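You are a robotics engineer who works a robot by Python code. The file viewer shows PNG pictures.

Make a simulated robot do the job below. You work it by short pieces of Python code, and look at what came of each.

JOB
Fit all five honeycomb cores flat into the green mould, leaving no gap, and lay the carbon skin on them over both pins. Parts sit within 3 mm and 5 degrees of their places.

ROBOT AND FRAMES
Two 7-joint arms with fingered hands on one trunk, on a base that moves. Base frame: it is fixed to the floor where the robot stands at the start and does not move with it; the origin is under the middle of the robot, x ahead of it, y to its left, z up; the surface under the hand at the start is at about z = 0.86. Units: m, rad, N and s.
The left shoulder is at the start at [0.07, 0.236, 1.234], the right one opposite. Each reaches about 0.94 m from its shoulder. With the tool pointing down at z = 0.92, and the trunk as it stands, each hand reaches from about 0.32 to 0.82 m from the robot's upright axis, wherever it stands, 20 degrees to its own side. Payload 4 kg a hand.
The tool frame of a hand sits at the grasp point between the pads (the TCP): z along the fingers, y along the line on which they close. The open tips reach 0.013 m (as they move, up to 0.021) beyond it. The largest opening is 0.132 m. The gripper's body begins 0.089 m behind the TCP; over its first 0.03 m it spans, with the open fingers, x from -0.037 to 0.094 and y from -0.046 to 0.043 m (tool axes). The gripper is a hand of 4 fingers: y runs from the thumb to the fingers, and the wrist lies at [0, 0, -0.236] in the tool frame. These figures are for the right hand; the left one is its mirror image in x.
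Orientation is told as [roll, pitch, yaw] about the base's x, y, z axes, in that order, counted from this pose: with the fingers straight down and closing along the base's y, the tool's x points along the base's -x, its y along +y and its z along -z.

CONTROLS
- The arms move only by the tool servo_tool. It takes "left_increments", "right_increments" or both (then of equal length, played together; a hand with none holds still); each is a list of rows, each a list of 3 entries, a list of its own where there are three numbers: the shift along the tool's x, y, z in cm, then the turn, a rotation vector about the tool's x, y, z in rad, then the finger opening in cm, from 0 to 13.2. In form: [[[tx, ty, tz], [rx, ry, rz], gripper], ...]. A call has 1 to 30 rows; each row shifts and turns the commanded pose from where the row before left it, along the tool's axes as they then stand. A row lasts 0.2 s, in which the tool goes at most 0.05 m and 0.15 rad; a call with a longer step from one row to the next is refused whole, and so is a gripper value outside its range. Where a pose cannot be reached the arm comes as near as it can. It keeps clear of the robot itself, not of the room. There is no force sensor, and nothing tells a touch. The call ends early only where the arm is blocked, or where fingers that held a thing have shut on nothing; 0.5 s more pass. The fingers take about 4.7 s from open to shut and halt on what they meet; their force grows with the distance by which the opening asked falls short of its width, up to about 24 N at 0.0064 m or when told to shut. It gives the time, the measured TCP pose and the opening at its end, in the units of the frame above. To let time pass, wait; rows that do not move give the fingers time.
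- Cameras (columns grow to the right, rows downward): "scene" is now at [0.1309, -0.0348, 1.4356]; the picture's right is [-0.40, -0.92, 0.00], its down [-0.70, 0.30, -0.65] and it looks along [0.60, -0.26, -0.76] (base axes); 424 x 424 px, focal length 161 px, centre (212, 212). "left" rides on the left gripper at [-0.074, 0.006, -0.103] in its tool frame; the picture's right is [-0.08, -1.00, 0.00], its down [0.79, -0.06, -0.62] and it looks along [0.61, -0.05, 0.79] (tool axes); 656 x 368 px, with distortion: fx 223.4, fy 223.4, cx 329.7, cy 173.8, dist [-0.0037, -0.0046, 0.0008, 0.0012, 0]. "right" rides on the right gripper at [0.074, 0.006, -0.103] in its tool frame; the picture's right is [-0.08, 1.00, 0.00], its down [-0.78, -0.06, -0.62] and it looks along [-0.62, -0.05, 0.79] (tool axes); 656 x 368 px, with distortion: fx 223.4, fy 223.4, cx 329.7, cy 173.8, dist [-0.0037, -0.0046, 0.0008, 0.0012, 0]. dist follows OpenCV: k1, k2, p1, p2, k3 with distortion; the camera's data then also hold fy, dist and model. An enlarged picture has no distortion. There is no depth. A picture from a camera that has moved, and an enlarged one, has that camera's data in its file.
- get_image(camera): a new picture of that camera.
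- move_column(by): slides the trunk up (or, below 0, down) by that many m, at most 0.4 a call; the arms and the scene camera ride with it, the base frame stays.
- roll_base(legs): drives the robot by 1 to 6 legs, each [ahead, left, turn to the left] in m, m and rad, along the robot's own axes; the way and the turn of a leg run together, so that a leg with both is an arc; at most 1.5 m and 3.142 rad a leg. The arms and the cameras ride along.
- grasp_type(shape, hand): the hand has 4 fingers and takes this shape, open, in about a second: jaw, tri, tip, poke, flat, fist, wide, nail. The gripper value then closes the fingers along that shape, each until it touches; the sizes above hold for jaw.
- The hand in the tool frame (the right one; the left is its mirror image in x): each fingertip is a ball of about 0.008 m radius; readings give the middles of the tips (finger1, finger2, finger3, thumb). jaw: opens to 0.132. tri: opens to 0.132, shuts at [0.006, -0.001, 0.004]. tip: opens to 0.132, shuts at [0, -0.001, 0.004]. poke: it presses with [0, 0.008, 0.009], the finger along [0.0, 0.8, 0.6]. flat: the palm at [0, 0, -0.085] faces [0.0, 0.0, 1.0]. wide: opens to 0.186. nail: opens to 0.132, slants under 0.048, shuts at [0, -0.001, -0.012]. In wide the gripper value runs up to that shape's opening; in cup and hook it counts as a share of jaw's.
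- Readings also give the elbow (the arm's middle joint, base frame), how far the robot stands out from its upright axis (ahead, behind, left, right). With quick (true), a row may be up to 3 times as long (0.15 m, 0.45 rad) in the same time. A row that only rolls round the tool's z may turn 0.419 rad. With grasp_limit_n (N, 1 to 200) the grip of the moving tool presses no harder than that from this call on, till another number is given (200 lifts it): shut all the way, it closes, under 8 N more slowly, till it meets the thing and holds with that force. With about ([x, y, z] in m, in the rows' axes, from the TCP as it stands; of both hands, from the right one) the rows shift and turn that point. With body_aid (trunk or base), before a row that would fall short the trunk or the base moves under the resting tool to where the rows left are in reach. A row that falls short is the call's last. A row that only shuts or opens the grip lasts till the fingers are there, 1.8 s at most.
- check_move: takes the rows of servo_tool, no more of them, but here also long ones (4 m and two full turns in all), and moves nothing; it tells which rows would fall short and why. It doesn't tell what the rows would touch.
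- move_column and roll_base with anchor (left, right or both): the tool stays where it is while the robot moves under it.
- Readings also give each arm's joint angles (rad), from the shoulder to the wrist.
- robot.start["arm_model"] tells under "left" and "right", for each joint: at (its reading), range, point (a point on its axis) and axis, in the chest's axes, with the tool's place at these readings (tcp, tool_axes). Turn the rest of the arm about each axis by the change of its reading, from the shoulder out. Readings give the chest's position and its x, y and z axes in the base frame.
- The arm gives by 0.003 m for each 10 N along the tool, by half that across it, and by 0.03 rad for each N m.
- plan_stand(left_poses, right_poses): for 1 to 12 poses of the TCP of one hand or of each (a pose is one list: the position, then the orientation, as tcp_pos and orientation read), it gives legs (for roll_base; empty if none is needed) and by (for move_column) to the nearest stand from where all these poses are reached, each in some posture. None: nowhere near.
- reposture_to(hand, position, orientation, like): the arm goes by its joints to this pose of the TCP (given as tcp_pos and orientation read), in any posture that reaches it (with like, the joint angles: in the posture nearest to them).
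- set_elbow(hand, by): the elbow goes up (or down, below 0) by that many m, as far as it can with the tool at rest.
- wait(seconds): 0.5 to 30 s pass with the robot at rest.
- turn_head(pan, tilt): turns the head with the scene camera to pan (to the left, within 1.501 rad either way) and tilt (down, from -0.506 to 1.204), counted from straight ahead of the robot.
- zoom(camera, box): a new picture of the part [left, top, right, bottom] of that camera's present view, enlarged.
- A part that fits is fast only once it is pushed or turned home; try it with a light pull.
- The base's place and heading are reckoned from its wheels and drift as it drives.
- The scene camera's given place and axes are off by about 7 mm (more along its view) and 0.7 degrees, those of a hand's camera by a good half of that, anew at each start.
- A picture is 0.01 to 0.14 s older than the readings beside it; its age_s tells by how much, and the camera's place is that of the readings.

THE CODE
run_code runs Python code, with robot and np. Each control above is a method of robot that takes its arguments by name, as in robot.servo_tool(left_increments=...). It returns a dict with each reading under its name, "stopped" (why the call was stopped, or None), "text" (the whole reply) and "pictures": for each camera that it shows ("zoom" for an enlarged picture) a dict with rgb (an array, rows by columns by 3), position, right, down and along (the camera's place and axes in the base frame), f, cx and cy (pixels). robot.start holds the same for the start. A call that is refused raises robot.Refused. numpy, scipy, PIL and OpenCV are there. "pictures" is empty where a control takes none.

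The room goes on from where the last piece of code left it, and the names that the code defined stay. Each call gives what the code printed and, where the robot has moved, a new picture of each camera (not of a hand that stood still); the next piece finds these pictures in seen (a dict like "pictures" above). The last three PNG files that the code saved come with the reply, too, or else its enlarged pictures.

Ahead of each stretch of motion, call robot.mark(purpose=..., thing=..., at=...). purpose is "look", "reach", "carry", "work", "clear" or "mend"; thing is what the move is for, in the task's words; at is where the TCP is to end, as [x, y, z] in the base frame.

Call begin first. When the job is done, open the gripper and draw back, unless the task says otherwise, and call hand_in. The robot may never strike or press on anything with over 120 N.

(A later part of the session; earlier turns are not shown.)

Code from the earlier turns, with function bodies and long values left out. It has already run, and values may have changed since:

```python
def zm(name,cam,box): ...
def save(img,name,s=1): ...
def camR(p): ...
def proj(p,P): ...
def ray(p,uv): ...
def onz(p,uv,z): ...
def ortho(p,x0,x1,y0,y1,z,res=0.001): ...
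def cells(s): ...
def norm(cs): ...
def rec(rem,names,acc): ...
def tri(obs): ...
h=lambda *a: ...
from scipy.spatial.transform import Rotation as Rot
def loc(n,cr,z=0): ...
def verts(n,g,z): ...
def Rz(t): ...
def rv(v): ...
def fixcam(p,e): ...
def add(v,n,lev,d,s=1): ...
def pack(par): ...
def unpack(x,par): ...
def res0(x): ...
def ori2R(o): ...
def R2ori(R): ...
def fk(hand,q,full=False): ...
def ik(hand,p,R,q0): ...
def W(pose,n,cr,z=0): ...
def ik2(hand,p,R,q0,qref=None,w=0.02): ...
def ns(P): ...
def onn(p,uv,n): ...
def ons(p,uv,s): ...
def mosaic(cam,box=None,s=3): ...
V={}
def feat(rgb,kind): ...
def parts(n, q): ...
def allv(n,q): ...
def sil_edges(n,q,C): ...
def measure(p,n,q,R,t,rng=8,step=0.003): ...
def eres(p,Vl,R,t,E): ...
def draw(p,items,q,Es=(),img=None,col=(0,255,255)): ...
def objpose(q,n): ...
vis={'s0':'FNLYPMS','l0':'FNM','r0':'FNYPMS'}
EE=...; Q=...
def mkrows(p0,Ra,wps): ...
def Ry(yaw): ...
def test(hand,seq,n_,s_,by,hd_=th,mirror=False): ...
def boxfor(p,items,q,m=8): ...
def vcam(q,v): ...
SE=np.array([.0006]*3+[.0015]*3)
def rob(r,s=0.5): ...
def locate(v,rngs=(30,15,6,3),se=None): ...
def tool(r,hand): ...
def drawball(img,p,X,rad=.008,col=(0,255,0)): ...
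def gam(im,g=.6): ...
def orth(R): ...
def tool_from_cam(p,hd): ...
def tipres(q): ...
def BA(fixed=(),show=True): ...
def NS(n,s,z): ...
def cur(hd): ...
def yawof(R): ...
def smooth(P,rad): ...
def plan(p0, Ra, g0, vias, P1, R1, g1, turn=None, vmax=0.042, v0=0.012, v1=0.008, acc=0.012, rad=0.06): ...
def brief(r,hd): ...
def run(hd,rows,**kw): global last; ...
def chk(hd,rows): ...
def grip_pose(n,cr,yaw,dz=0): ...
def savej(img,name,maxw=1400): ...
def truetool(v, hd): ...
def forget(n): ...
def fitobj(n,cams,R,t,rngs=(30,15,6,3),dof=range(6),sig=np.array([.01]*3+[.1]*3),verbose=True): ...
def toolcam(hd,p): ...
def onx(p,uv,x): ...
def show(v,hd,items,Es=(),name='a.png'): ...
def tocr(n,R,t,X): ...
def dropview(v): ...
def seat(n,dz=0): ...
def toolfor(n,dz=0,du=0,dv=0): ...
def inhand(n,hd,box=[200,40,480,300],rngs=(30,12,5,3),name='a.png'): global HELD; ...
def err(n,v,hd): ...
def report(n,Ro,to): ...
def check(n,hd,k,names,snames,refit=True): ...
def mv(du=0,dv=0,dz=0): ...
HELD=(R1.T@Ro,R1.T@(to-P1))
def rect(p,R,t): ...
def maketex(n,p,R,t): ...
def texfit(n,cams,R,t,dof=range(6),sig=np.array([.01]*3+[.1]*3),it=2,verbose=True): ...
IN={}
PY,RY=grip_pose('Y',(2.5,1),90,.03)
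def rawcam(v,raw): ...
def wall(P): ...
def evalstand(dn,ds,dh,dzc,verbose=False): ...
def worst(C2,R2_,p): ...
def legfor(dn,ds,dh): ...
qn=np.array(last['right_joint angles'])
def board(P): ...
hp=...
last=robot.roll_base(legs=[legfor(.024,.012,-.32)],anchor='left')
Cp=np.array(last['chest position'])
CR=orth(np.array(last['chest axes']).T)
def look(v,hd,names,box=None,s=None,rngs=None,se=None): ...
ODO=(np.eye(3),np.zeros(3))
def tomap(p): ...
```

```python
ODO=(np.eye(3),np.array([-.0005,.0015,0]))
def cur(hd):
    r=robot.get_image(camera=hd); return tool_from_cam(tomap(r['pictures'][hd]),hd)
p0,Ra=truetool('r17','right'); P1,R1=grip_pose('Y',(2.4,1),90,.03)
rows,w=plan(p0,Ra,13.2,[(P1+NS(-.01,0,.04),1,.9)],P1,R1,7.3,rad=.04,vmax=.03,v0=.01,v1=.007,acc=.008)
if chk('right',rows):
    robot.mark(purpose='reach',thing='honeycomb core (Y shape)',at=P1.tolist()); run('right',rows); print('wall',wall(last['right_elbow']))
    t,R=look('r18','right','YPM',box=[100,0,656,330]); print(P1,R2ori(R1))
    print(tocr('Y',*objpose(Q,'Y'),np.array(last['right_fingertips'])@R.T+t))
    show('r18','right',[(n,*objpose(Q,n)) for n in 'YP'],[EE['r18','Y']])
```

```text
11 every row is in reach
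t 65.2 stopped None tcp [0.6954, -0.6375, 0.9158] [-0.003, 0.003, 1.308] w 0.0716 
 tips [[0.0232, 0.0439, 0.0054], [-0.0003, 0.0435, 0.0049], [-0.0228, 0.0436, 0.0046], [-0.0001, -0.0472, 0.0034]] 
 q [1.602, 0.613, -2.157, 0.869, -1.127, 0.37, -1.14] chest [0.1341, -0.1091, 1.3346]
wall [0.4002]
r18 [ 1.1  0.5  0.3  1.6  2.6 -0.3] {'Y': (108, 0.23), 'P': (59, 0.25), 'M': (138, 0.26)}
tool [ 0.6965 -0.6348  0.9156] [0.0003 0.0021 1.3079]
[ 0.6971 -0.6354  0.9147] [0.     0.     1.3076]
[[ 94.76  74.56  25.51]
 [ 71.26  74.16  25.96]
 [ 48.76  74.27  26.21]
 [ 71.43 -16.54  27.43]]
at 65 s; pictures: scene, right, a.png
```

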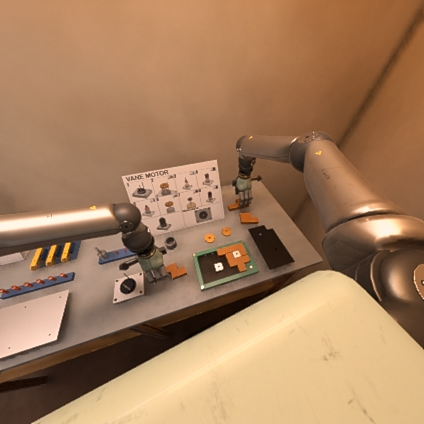

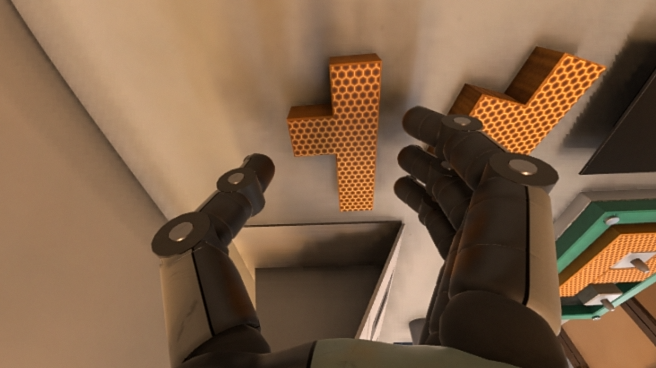

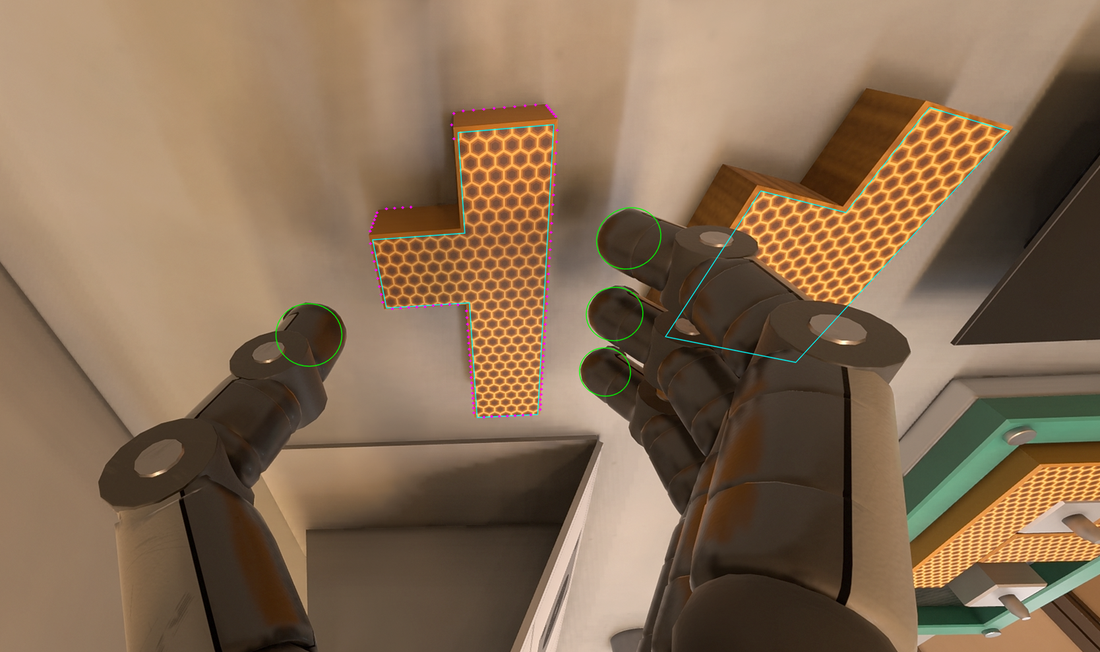

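```python
def pick(n,hd,v0,v1,cr,yaw,g,width,force=11,dz=-.0007,tol=1.5,names=None):
    global HELD
    p0,Ra=truetool(v0,hd); P1,R1=grip_pose(n,cr,yaw,dz)
    rows,w=plan(p0,Ra,g,[],P1,R1,g,v0=.006,v1=.004,acc=.004); run(hd,rows); assert not last['stopped']
    t,R=look(v1,hd,names or n,box=[150,20,510,310]); print(tocr(n,*objpose(Q,n),np.array(last[hd+'_fingertips'])@R.T+t)); e=(t-P1)*1000; print('off',e)
    show(v1,hd,[(n,*objpose(Q,n))],[EE[v1,n]],name='b.png'); maketex(n,vcam(Q,v1),*objpose(Q,n))
    assert np.abs(e).max()<3.5 and len(EE[v1,n])>50
    if abs(e[2])<.6 and np.abs(e).max()<tol: P1,R1=t,R; rows=mkrows(t,R,[(t,R,0)])
    else: rows=mkrows(t,R,[(P1,R1,g-.4),(P1,R1,0)])
    run(hd,rows,grasp_limit_n=force)
    Ro,to=objpose(Q,n); HELD=(R1.T@Ro,R1.T@(to-P1)); inhand(n,hd,box=[170,20,490,310],rngs=(16,8,4,3))
    assert width-.009<last[hd+'_grip_width']<width+.003 and abs(HELD[0][2,2])>.997
    robot.mark(purpose='carry',thing=f'honeycomb core ({n} shape)',at=toolfor(n)[0].tolist())
    rows,w=plan(P1,R1,0,[],P1+[0,0,.04],R1,0,v0=.008,v1=.015); run(hd,rows)
    inhand(n,hd,box=[170,20,490,310],rngs=(16,8,4,3)); forget(n)
pick('Y','right','r18','r19',(2.4,1.04),90,7.3,.059)
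```

```text
t 66.5 stopped None tcp [0.6972, -0.6384, 0.8832] [-0.001, 0.003, 1.306] w 0.0716 
 tips [[0.0232, 0.0439, 0.0054], [-0.0003, 0.0435, 0.0049], [-0.0228, 0.0436, 0.0046], [-0.0001, -0.0472, 0.0034]] 
 q [1.531, 0.576, -2.162, 0.792, -1.077, 0.386, -1.147] chest [0.1342, -0.109, 1.3346]
r19 [ 0.3  0.5  1.8 -3.1  0.6 -2.7] {'Y': (103, 0.13)}
tool [ 0.6971 -0.6353  0.8835] [-0.0007 -0.0007  1.3082]
[[ 95.07  73.84  -6.67]
 [ 71.57  73.45  -6.16]
 [ 49.07  73.57  -5.84]
 [ 71.72 -17.24  -4.6 ]]
off [ 1.2393 -0.176  -0.5291]
t 68.1 stopped None tcp [0.6972, -0.6386, 0.8835] [-0.003, 0.003, 1.306] w 0.0545 
 tips [[0.0232, 0.035, 0.0048], [0.0004, 0.0349, 0.0047], [-0.0226, 0.0351, 0.0052], [0.0, -0.0371, 0.0026]] 
 q [1.531, 0.578, -2.162, 0.794, -1.077, 0.386, -1.147] chest [0.1341, -0.1091, 1.3346]
Y d [-0.2 -0.1 -0.1  4.7  1.4 -1.2] sd [0.03 0.03 0.07 3.08 1.66 0.62] [(123, 0.14)]
tips in part [[95.24, 65.09, -6.07], [72.44, 64.98, -5.92], [49.44, 65.16, -6.37], [72.09, -7.03, -4.11]] up in tool [-0.0021  0.0041 -1.    ]
t 69.2 stopped None tcp [0.6964, -0.6391, 0.9214] [-0.003, 0.002, 1.307] w 0.0543 
 tips [[0.0232, 0.035, 0.0048], [0.0004, 0.0349, 0.0047], [-0.0226, 0.0351, 0.0052], [0.0, -0.0371, 0.0026]] 
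 q [1.613, 0.618, -2.15, 0.873, -1.141, 0.368, -1.147] chest [0.1339, -0.1092, 1.3346]
Y d [ 0.  -0.6  0.1 -3.4 -2.5 -0.7] sd [0.03 0.02 0.06 1.98 1.42 0.38] [(151, 0.17)]
tips in part [[95.22, 65.67, -6.02], [72.42, 65.54, -5.93], [49.42, 65.71, -6.44], [72.11, -6.46, -3.87]] up in tool [ 0.0004  0.0006 -1.    ]
at 69 s; pictures: scene, right, b.png, a.png
```

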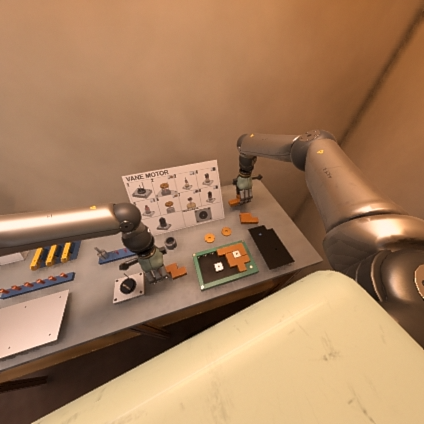

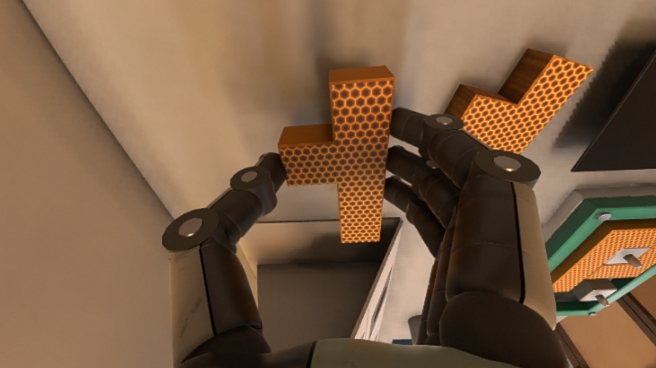

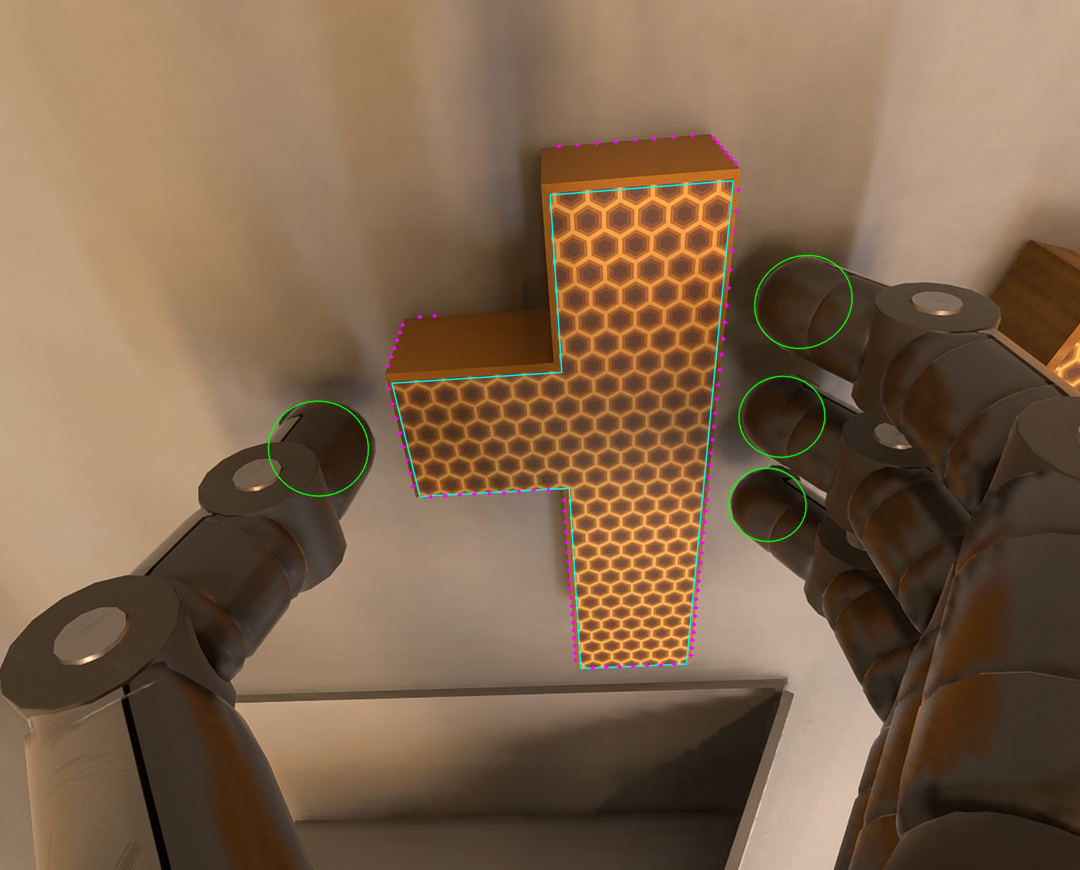

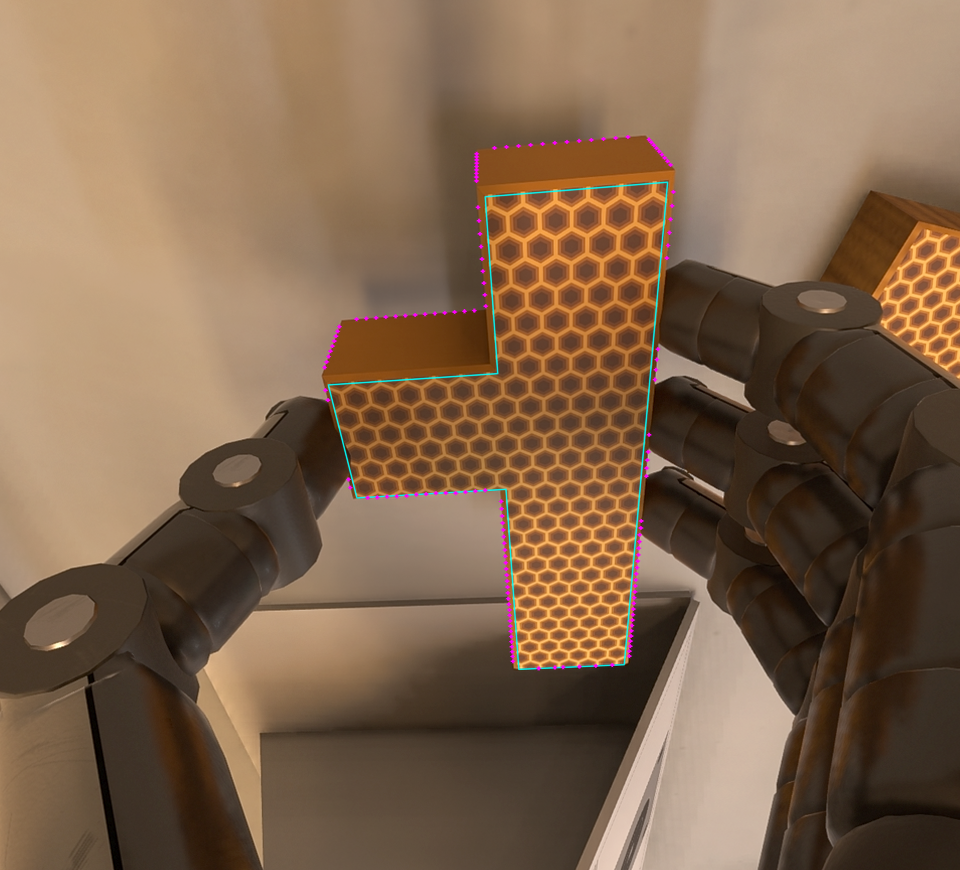

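```python
def check(n,hd,k,names,snames):
    global HELD
    v=hd[0]+k; look(v,hd,names,box=[40,0,656,330]); look('s'+k,'scene',snames)
    t,R=truetool(v,hd); Ro,to=R@HELD[0],R@HELD[1]+t; report(n,Ro,to); cams=[vcam(Q,v),vcam(Q,'s'+k)]
    R2,t2=texfit(n,cams,Ro,to); report(n,R2,t2)
    for m in IN:
        IN[m]=texfit(m,cams,*IN[m],sig=np.array([.003,.003,.001,.01,.01,.03])); report(m,*IN[m])
    items=[(n,R2,t2)]+[(m,*IN[m]) for m in IN]
    show(v,hd,items+[('M',*objpose(Q,'M'))],[EE[v,'M']])
    p=cams[1]; im=draw(p,items[:1],Q,img=gam(p['rgb'],.8)); bx=np.array(boxfor(p,[('M',*objpose(Q,'M'))],Q,40)).astype(int)
    save(im[max(bx[1],0):bx[3],max(bx[0],0):bx[2]],'b.png',1.6); return R2,t2
p0,Ra=cur('right'); P1,R1=toolfor('Y',.031,du=-.0004,dv=.0001)
rows,w=plan(p0,Ra,0,[(NS(.81,-.412,.965),.1,1),(P1+[0,0,.04],1,1)],P1,R1,0,rad=.04,v0=.018,v1=.006)
if chk('right',rows):
    run('right',rows); print('wall',wall(last['right_elbow'])); R2,t2=check('Y','right','20','MN','MSN')
```

```text
14 every row is in reach
t 73.0 stopped None tcp [0.4305, -0.3457, 0.9293] [0.008, -0.001, 1.289] w 0.0543 
 tips [[0.0232, 0.035, 0.0048], [0.0004, 0.0349, 0.0047], [-0.0226, 0.0351, 0.0052], [0.0, -0.0371, 0.0026]] 
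 q [1.681, 0.733, -2.07, 2.368, -1.206, -0.237, 0.115] chest [0.1342, -0.1078, 1.3317]
wall [0.3572]
r20 [ 0.3 -0.6  0.2 -0.1  2.9 -0.3] {'M': (147, 0.21), 'N': (99, 0.39)}
tool [ 0.4298 -0.3446  0.9305] [ 0.0087 -0.      1.2904]
s20 [ 0.8  0.5 -0.5  1.2 -1.7  0.4] {'M': (252, 0.27), 'S': (117, 0.05), 'N': (84, 0.21)}
Y corner errors du,dv,dz (mm)
 [[ 0.52  0.52  0.65  0.65  0.77  0.77  0.65  0.65]
 [-0.04 -0.16 -0.16 -0.28 -0.29  0.21  0.22 -0.04]
 [32.69 32.68 32.92 32.91 33.14 33.19 32.96 32.93]]
Y tex d [ 0.   0.4 -0.6  1.  -6.5 -1.2] [('right', 326, 0.21), ('scene', 111, 0.5)]
Y corner errors du,dv,dz (mm)
 [[ 0.13  0.13  0.22  0.22  0.3   0.31  0.22  0.22]
 [-0.12 -0.21 -0.21 -0.3  -0.3   0.06  0.06 -0.12]
 [32.36 32.26 32.32 32.23 32.29 32.67 32.61 32.42]]
L tex d [  0.1  -0.    0.2  -5.8 -13.6   2.2] [('right', 174, 0.08), ('scene', 28, 0.35)]
L corner errors du,dv,dz (mm)
 [[-0.55 -0.55 -0.48 -0.48 -0.52 -0.52]
 [-0.94 -1.08 -1.08 -1.05 -1.04 -0.94]
 [ 0.33  0.07 -0.29 -0.23 -0.04  0.15]]
F tex d [ 0.  -0.1  0.2 13.3 -5.7 -0.9] [('right', 226, 0.12), ('scene', 87, 0.25)]
F corner errors du,dv,dz (mm)
 [[-0.9  -0.89 -0.89 -0.88 -0.87 -0.87 -0.88 -0.88 -0.89 -0.89]
 [ 0.05  0.04  0.04  0.03  0.03  0.04  0.04  0.05  0.05  0.05]
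 [-0.    0.37  0.34  0.72  0.67  0.3   0.33 -0.44 -0.41 -0.03]]
at 73 s; pictures: scene, right, a.png, b.png
```

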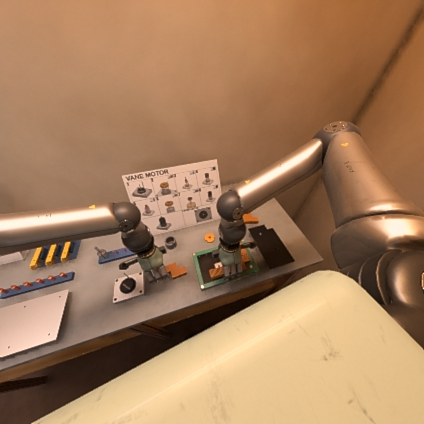

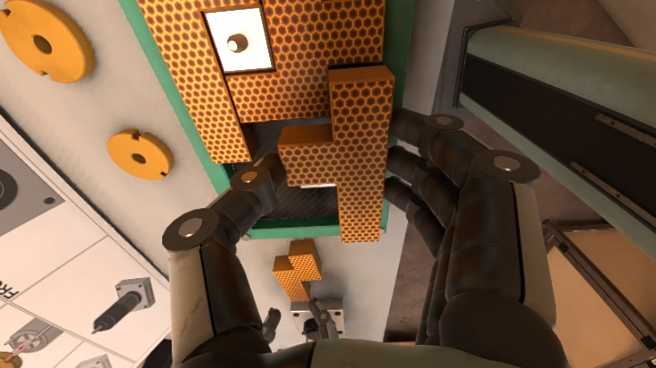

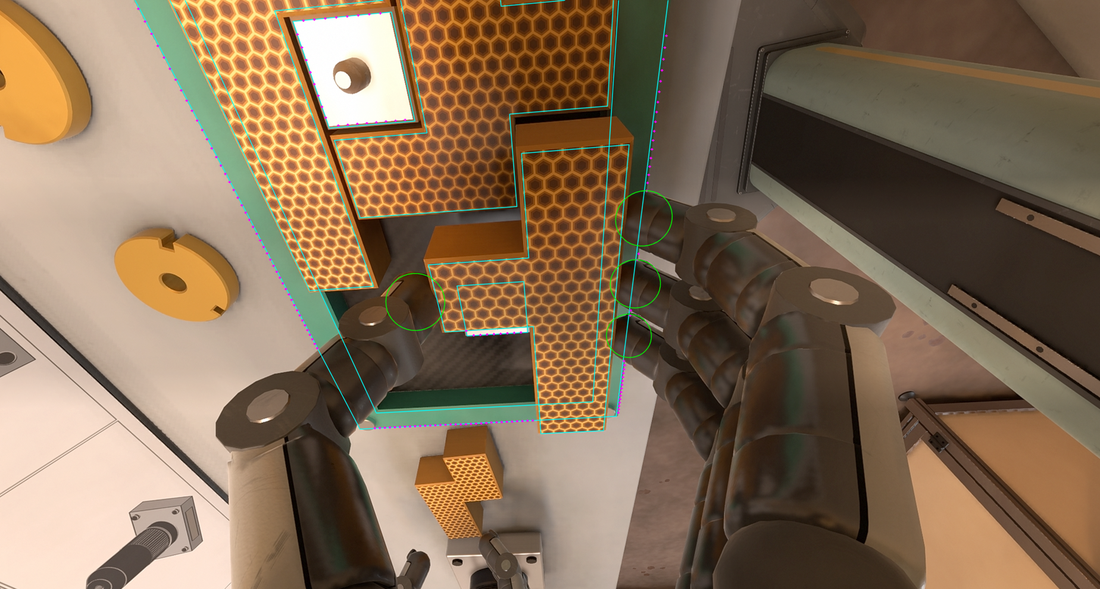

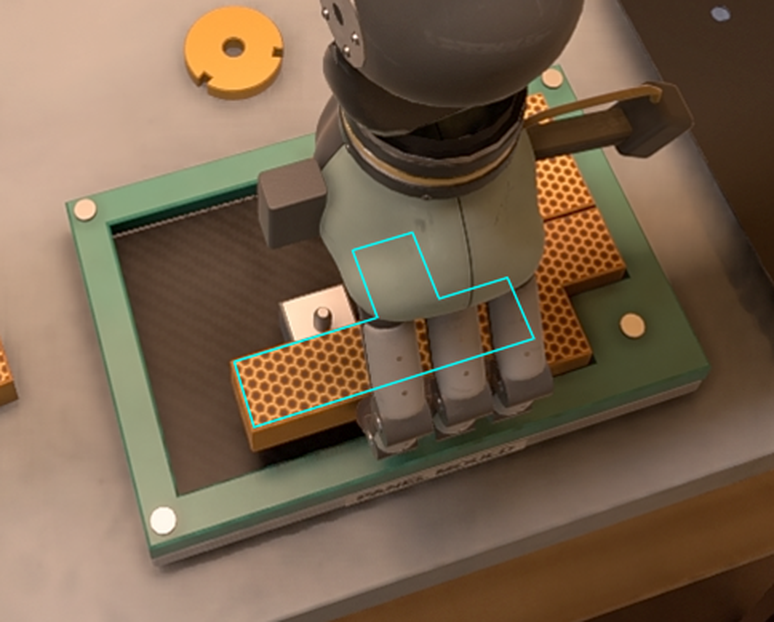

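```python
def report(n,Ro,to):
    Rs,ts=seat(n); Rm=objpose(Q,'M')[0]
    Vb=verts(n,.0005,-.024 if (n!='S' and to[2]-ts[2]>.002) else 0); D=((Vb@Ro.T+to)-(Vb@Rs.T+ts))@Rm; D=np.c_[-D[:,1],-D[:,0],D[:,2]]*1000
    yw=Rs.T@Ro
    print(f'{n}: du {D[:,0].min():.2f}..{D[:,0].max():.2f}  dv {D[:,1].min():.2f}..{D[:,1].max():.2f}  dz {D[:,2].min():.2f}..{D[:,2].max():.2f}  yaw {1000*np.arctan2(yw[1,0],yw[0,0]):.1f} mrad'); return D
p0,Ra=truetool('r20','right')
run('right',mkrows(p0,Ra,[(p0+mv(-.7,.1,-z),Ra,0) for z in (3,6)]))
R2,t2=check('Y','right','21','MN','MSN')
```

```text
t 73.7 stopped None tcp [0.4303, -0.3438, 0.9243] [0.008, -0.001, 1.289] w 0.0543 
 tips [[0.0232, 0.035, 0.0048], [0.0004, 0.0349, 0.0047], [-0.0226, 0.0351, 0.0052], [0.0, -0.0371, 0.0026]] 
 q [1.665, 0.724, -2.075, 2.358, -1.201, -0.253, 0.113] chest [0.1343, -0.1078, 1.3317]
r21 [ 0.3 -0.6  0.8  1.1  0.2 -0.6] {'M': (139, 0.16), 'N': (99, 0.34)}
tool [ 0.43   -0.3425  0.9243] [0.007  0.0016 1.2892]
s21 [ 1.1  0.4 -0.5  1.1 -2.2  0.5] {'M': (244, 0.24), 'S': (116, 0.07), 'N': (84, 0.2)}
Y: du -1.53..-1.35  dv 0.07..0.43  dz 26.54..26.98  yaw 3.0 mrad
Y tex d [-0.   0.  -0.1 -3.1 -3.2 -0.6] [('right', 326, 0.06), ('scene', 110, 0.53)]
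Y: du -1.47..-1.33  dv 0.03..0.31  dz 26.44..26.90  yaw 2.4 mrad
L tex d [ 0.   0.5  0.1 -1.8  2.  -0.8] [('right', 174, 0.08), ('scene', 25, 0.66)]
L: du -0.95..-0.93  dv -0.80..-0.76  dz -0.02..0.26  yaw 0.4 mrad
F tex d [ 0.1  0.5  0.1 -7.   1.8 -0. ] [('right', 219, 0.09), ('scene', 101, 0.67)]
F: du -1.06..-1.04  dv 0.06..0.08  dz 0.07..0.58  yaw -0.3 mrad
at 74 s; pictures: scene, right, a.png, b.png
```

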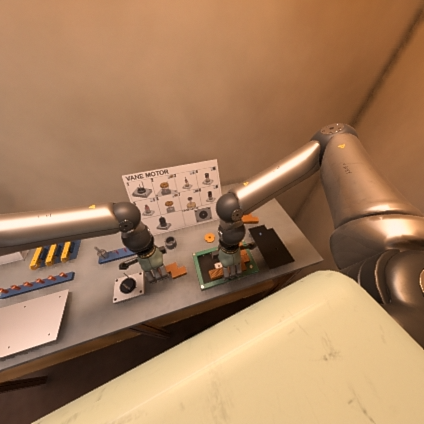

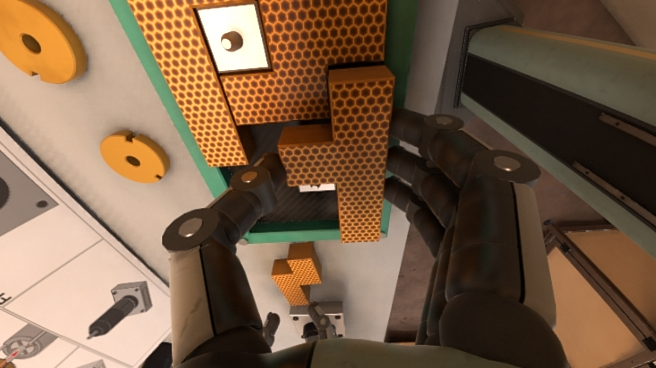

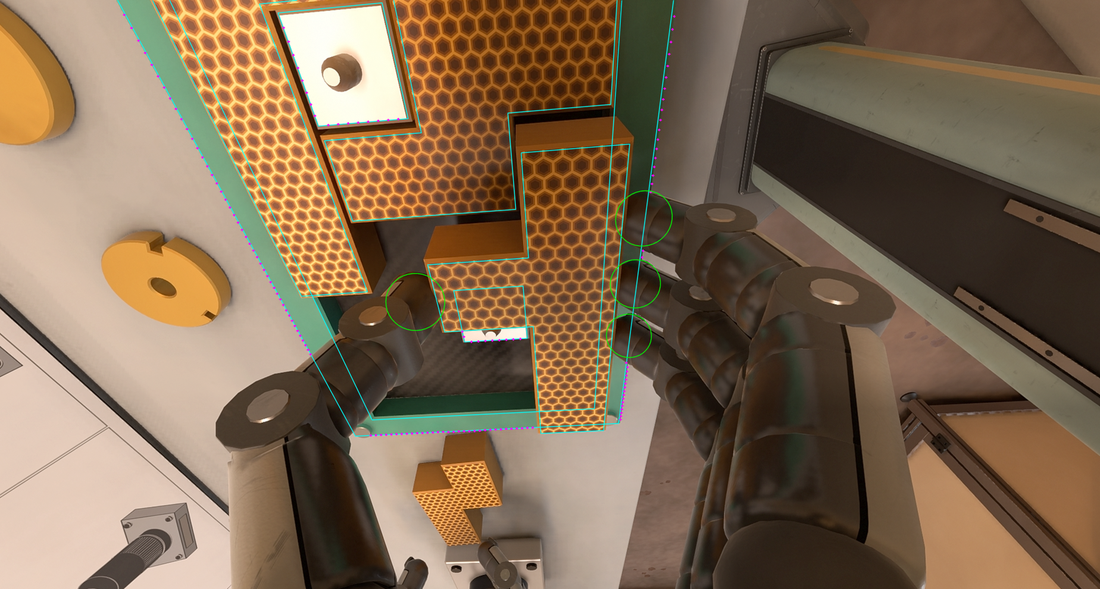

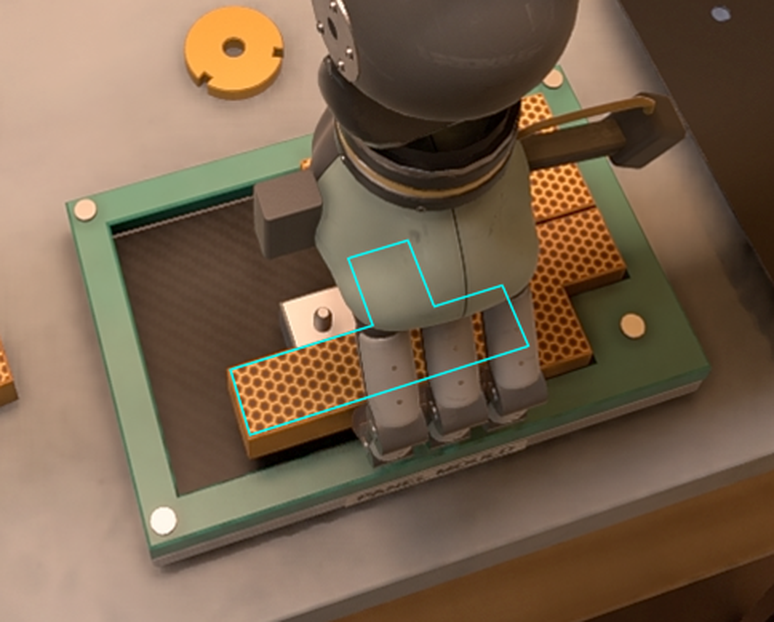

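```python
p0,Ra=truetool('r21','right')
rows=mkrows(p0,Ra,[(p0+mv(a,b,-z),Ra,0) for a,b,z in ((.8,-.1,2),(.8,-.1,5),(1.0,-.1,9),(1.4,-.1,13.5),(1.7,-.1,18),(1.9,0,22.5))]); run('right',rows)
R2,t2=check('Y','right','22','MN','MSN')
```

```text
t 75.3 stopped None tcp [0.4302, -0.3461, 0.9023] [0.009, -0.001, 1.289] w 0.0543 
 tips [[0.0232, 0.035, 0.0048], [0.0004, 0.0349, 0.0047], [-0.0226, 0.0351, 0.0052], [0.0, -0.0364, 0.0039]] 
 q [1.611, 0.719, -2.094, 2.316, -1.171, -0.3, 0.072] chest [0.134, -0.1076, 1.3318]
r22 [ 0.3 -0.4  0.1  1.3  3.8 -0.9] {'M': (155, 0.15), 'N': (83, 0.41)}
tool [ 0.4292 -0.3438  0.9029] [0.0114 0.     1.2899]
s22 [ 1.3  0.4 -0.5  1.2 -2.3  0.5] {'M': (203, 0.23), 'S': (116, 0.06), 'N': (84, 0.27)}
Y: du -0.06..0.15  dv 0.61..1.05  dz 5.04..5.71  yaw 3.7 mrad
Y tex d [ 0.2  0.3 -0.5  1.7 -4.  -1.4] [('right', 326, 0.19), ('scene', 110, 0.65)]
Y: du -0.42..-0.28  dv 0.53..0.80  dz 4.63..5.35  yaw 2.3 mrad
L tex d [ 0.  -0.5 -0.1  2.6  2.1  1.1] [('right', 174, 0.07), ('scene', 13, 0.47)]
L: du -0.46..-0.37  dv -1.01..-0.84  dz -0.12..0.22  yaw 1.5 mrad
F tex d [-0.1 -0.5 -0.1  5.2  0.2  0.1] [('right', 224, 0.16), ('scene', 113, 0.41)]
F: du -0.54..-0.53  dv -0.03..-0.02  dz -0.33..0.67  yaw -0.2 mrad
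at 75 s; pictures: scene, right, a.png, b.png
```

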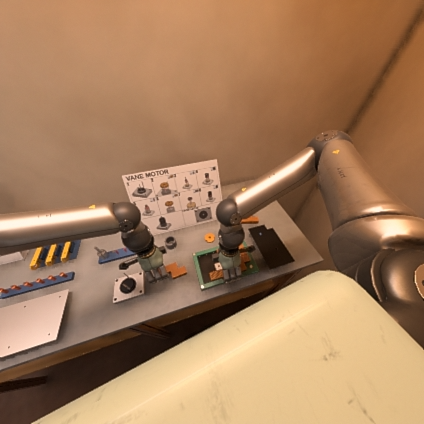

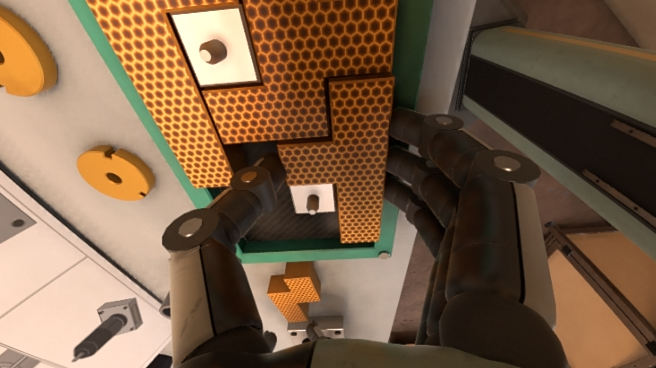

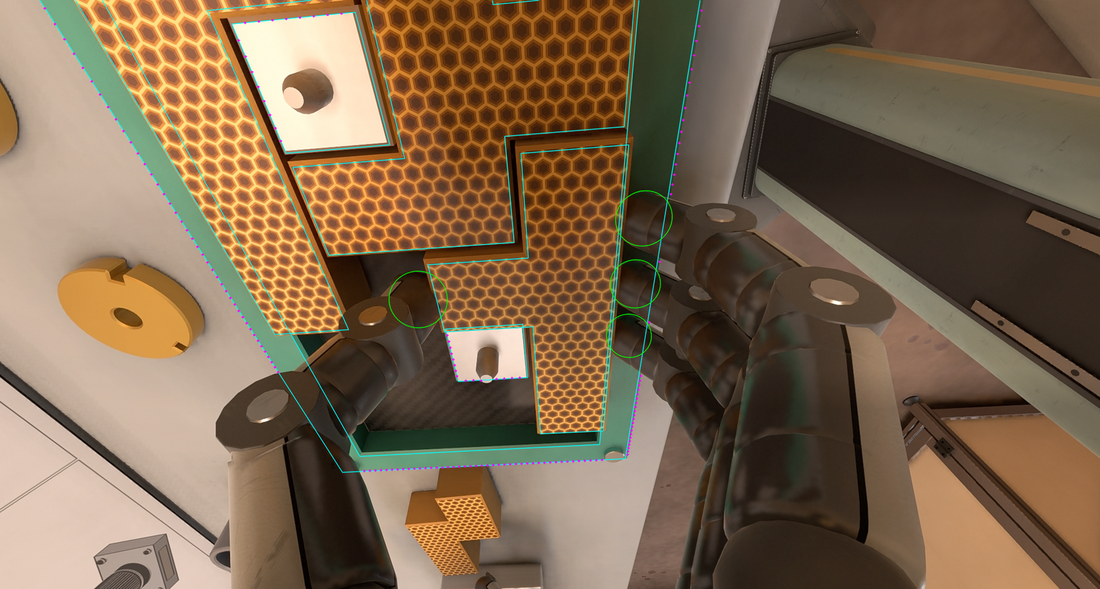

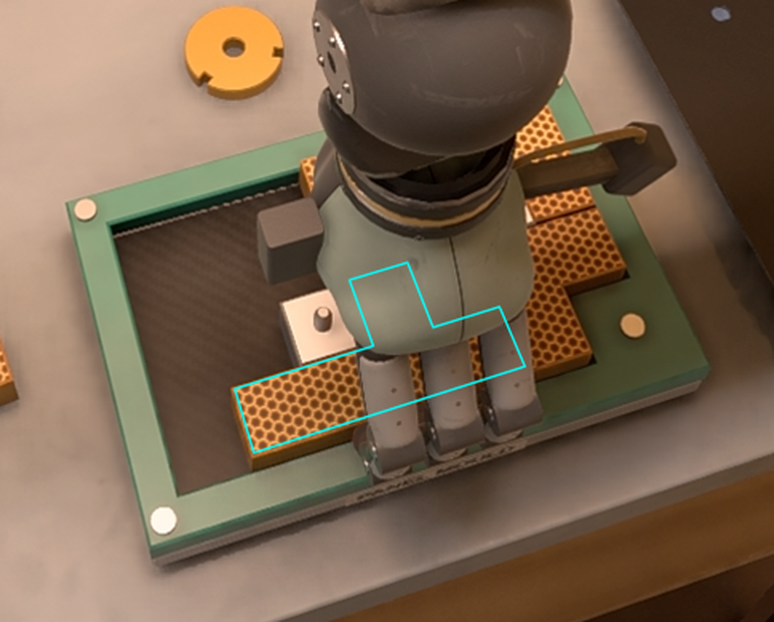

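```python
p0,Ra=truetool('r22','right'); pe=p0+mv(1.0,0,-.7)
run('right',mkrows(p0,Ra,[(pe,Ra,0),(pe,Ra,6.8)]))
def settled(hd,k,names,snames):
    look(hd[0]+k,hd,names,box=[40,0,656,330]); look('s'+k,'scene',snames); cams=[vcam(Q,hd[0]+k),vcam(Q,'s'+k)]; D={}
    for m in IN:
        IN[m]=texfit(m,cams,*IN[m]); D[m]=report(m,*IN[m])
    show(hd[0]+k,hd,[(m,*IN[m]) for m in IN],name='c.png'); return D
IN['Y']=seat('Y',.0005); D=settled('right','23','MN','MSN')
assert D['Y'][:,2].max()<2
p0,Ra=truetool('r23','right'); P1,R1=grip_pose('P',(.95,1.04),90,.03)
rows,w=plan(p0,Ra,6.8,[(p0+[0,0,.06],0,0),(P1+[0,0,.045],1,1)],P1,R1,7.3,rad=.035,v0=.012,v1=.008)
if chk('right',rows):
    robot.mark(purpose='reach',thing='honeycomb core (P shape)',at=P1.tolist()); run('right',rows); print('wall',wall(last['right_elbow']))
    t,R=look('r24','right','PMS',box=[100,0,656,330]); print(P1,R2ori(R1))
    print(tocr('P',*objpose(Q,'P'),np.array(last['right_fingertips'])@R.T+t))
    Rs_,ts_=objpose(Q,'S'); print('skin corners in P',tocr('P',*objpose(Q,'P'),verts('S',0,0)@Rs_.T+ts_))
    show('r24','right',[(n,*objpose(Q,n)) for n in 'PS'],[EE['r24','P']])
```

```text
t 77.0 stopped None tcp [0.4292, -0.345, 0.9005] [0.008, 0.0, 1.287] w 0.0719 
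 tips [[0.0233, 0.0449, 0.0058], [0.0001, 0.045, 0.0053], [-0.0229, 0.0448, 0.0051], [-0.0004, -0.0434, 0.0025]] 
 q [1.607, 0.721, -2.098, 2.318, -1.171, -0.309, 0.072] chest [0.1341, -0.1078, 1.3317]
r23 [-0.6 -0.2  1.  -1.1  3.5 -1.3] {'M': (160, 0.14), 'N': (82, 0.45)}
tool [ 0.4284 -0.3449  0.9012] [0.0084 0.0012 1.2884]
s23 [ 1.4  0.5 -0.4  1.2 -2.3  0.6] {'M': (204, 0.24), 'S': (117, 0.05), 'N': (84, 0.23)}
L tex d [-0.   0.   0.  -0.3  0.1 -0.2] [('right', 174, 0.07), ('scene', 11, 0.43)]
L: du -0.46..-0.38  dv -0.98..-0.83  dz -0.10..0.21  yaw 1.3 mrad
F tex d [-0.  -0.2  0.  -1.2  0.4  1.8] [('right', 232, 0.14), ('scene', 107, 0.39)]
F: du -0.44..-0.30  dv -0.12..0.03  dz -0.23..0.65  yaw 1.7 mrad
Y tex d [ 0.6  0.4 -0.2  2.1 -0.5  2.3] [('right', 326, 0.2), ('scene', 115, 0.52)]
Y: du -0.61..-0.47  dv -0.61..-0.34  dz 0.13..0.39  yaw 2.3 mrad
12 every row is in reach
t 80.4 stopped None tcp [0.5915, -0.595, 0.9174] [-0.009, -0.008, 1.006] w 0.0714 
 tips [[0.0236, 0.0442, 0.0058], [-0.0005, 0.0442, 0.0047], [-0.0225, 0.0441, 0.0051], [-0.0005, -0.0451, 0.003]] 
 q [1.696, 0.962, -2.105, 1.545, -1.129, 0.077, -0.59] chest [0.1335, -0.1093, 1.3347]
wall [0.2766]
r24 [ 0.4  0.3  1.  -1.2  2.5  0.1] {'P': (103, 0.19), 'M': (81, 0.33), 'S': (30, 0.62)}
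tool [ 0.5915 -0.593   0.917 ] [-0.0062 -0.0069  1.0067]
[ 0.5937 -0.593   0.9147] [0.     0.     1.0063]
[[ 53.28  77.21  25.98]
 [ 29.19  77.22  27.24]
 [  7.18  77.13  27.  ]
 [ 29.17 -12.07  29.5 ]]
skin corners in P [[ 82.38 308.6    2.89]
 [ 24.04 106.87   2.89]
 [110.5   81.86   2.89]
 [118.83 110.68   2.89]
 [147.65 102.35   2.89]
 [197.66 275.26   2.89]]
at 80 s; pictures: scene, right, c.png, a.png
```

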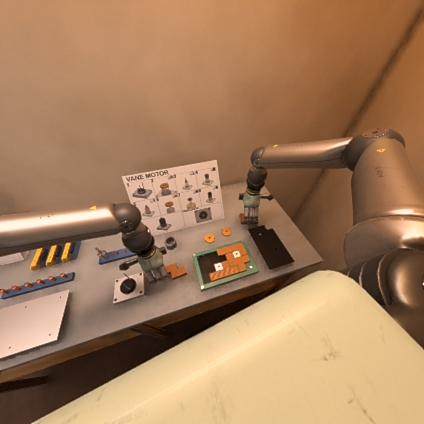

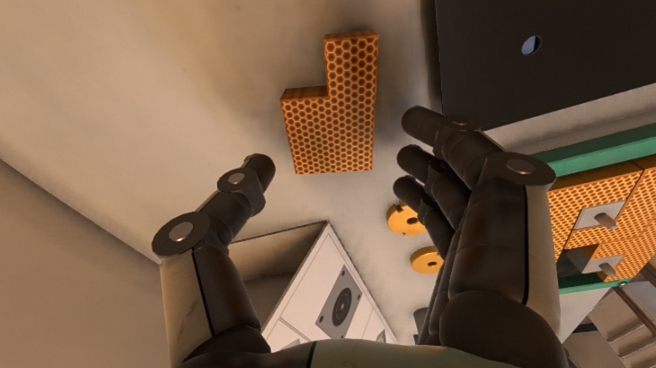

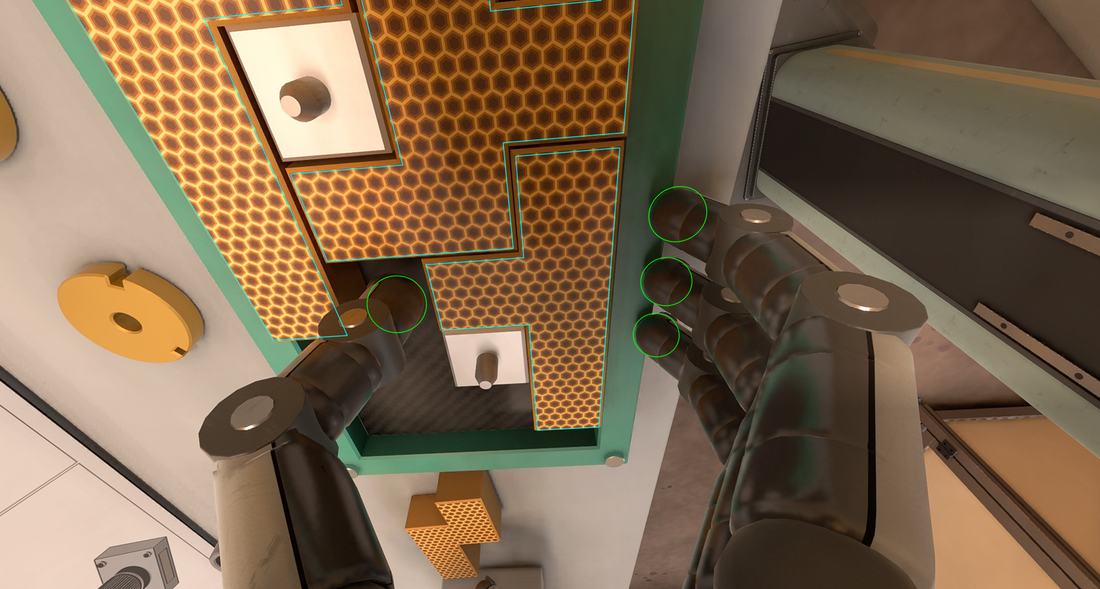

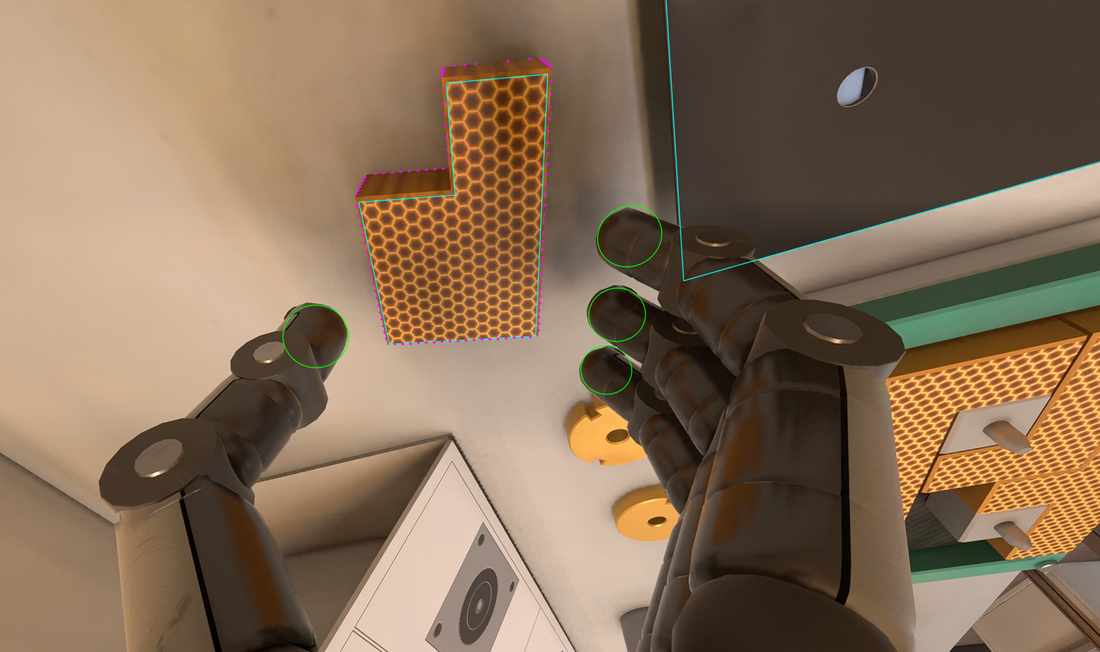

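```python
t,R=look('l25','left','NM',box=[100,0,560,330]); assert len(EE['l25','N'])>70
robot.mark(purpose='reach',thing='honeycomb core (N shape)',at=grip_pose('N',(.9,.5),90)[0].tolist())
pick('N','left','l25','l26',(.9,.51),90,4.4,.029,force=14,dz=-.001,tol=.9,names='NM')
```

```text
l25 [ 0.5 -1.3 -1.3 -1.9  2.3  0.1] {'N': (98, 0.28), 'M': (142, 0.32)}
tool [ 0.5672 -0.1165  0.9152] [0.0044 0.0062 1.3901]
t 82.0 stopped None tcp [0.5714, -0.1216, 0.8822] [0.003, -0.001, 1.387] w 0.0432 
 tips [[-0.0229, 0.0298, 0.0048], [0.0011, 0.0291, 0.005], [0.0227, 0.03, 0.0051], [-0.0002, -0.0315, 0.0043]] 
 q [1.515, 0.325, -1.958, 1.826, -1.19, -0.154, -0.103] chest [0.1336, -0.1094, 1.3347]
l26 [-1.2 -0.4  0.5 -2.5  3.9  1.5] {'N': (95, 0.16), 'M': (64, 0.62)}
tool [ 0.5702 -0.1196  0.8828] [-0.0013  0.0015  1.3894]
[[  3.61  44.31  -6.86]
 [ 27.61  43.53  -7.02]
 [ 49.21  44.36  -7.09]
 [ 26.11 -17.07  -6.25]]
off [ 0.9552  0.4254 -0.9876]
t 84.3 stopped None tcp [0.5688, -0.121, 0.8838] [0.002, 0.0, 1.383] w 0.0256 
 tips [[-0.0234, 0.0202, 0.0056], [0.0003, 0.0202, 0.005], [0.0231, 0.0195, 0.0051], [-0.0002, -0.022, 0.0031]] 
 q [1.518, 0.325, -1.957, 1.833, -1.194, -0.152, -0.103] chest [0.1335, -0.1094, 1.3347]
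N d [-0.2 -0.3 -0.1 24.6  0.7 -0.4] sd [0.05 0.03 0.08 2.29 1.73 0.43] [(126, 0.15)]
tips in part [[3.81, 35.97, -6.41], [27.51, 35.97, -5.83], [50.31, 35.28, -5.96], [27.03, -6.27, -4.97]] up in tool [-0.0007  0.0246 -0.9997]
t 85.3 stopped None tcp [0.5689, -0.1202, 0.9219] [0.001, 0.0, 1.383] w 0.0253 
 tips [[-0.0234, 0.0202, 0.0056], [0.0003, 0.0202, 0.005], [0.0231, 0.0195, 0.0051], [-0.0002, -0.022, 0.0031]] 
 q [1.581, 0.347, -1.906, 1.897, -1.253, -0.098, -0.056] chest [0.1334, -0.1094, 1.3346]
N d [-0.   0.1  0.2  5.1 -4.3  1.5] sd [0.05 0.03 0.08 2.46 1.75 0.44] [(128, 0.24)]
tips in part [[3.86, 35.96, -6.41], [27.55, 35.91, -5.73], [50.35, 35.19, -5.77], [27.0, -6.33, -5.08]] up in tool [ 0.0036  0.0297 -0.9996]
at 85 s; pictures: scene, left, b.png, a.png
```

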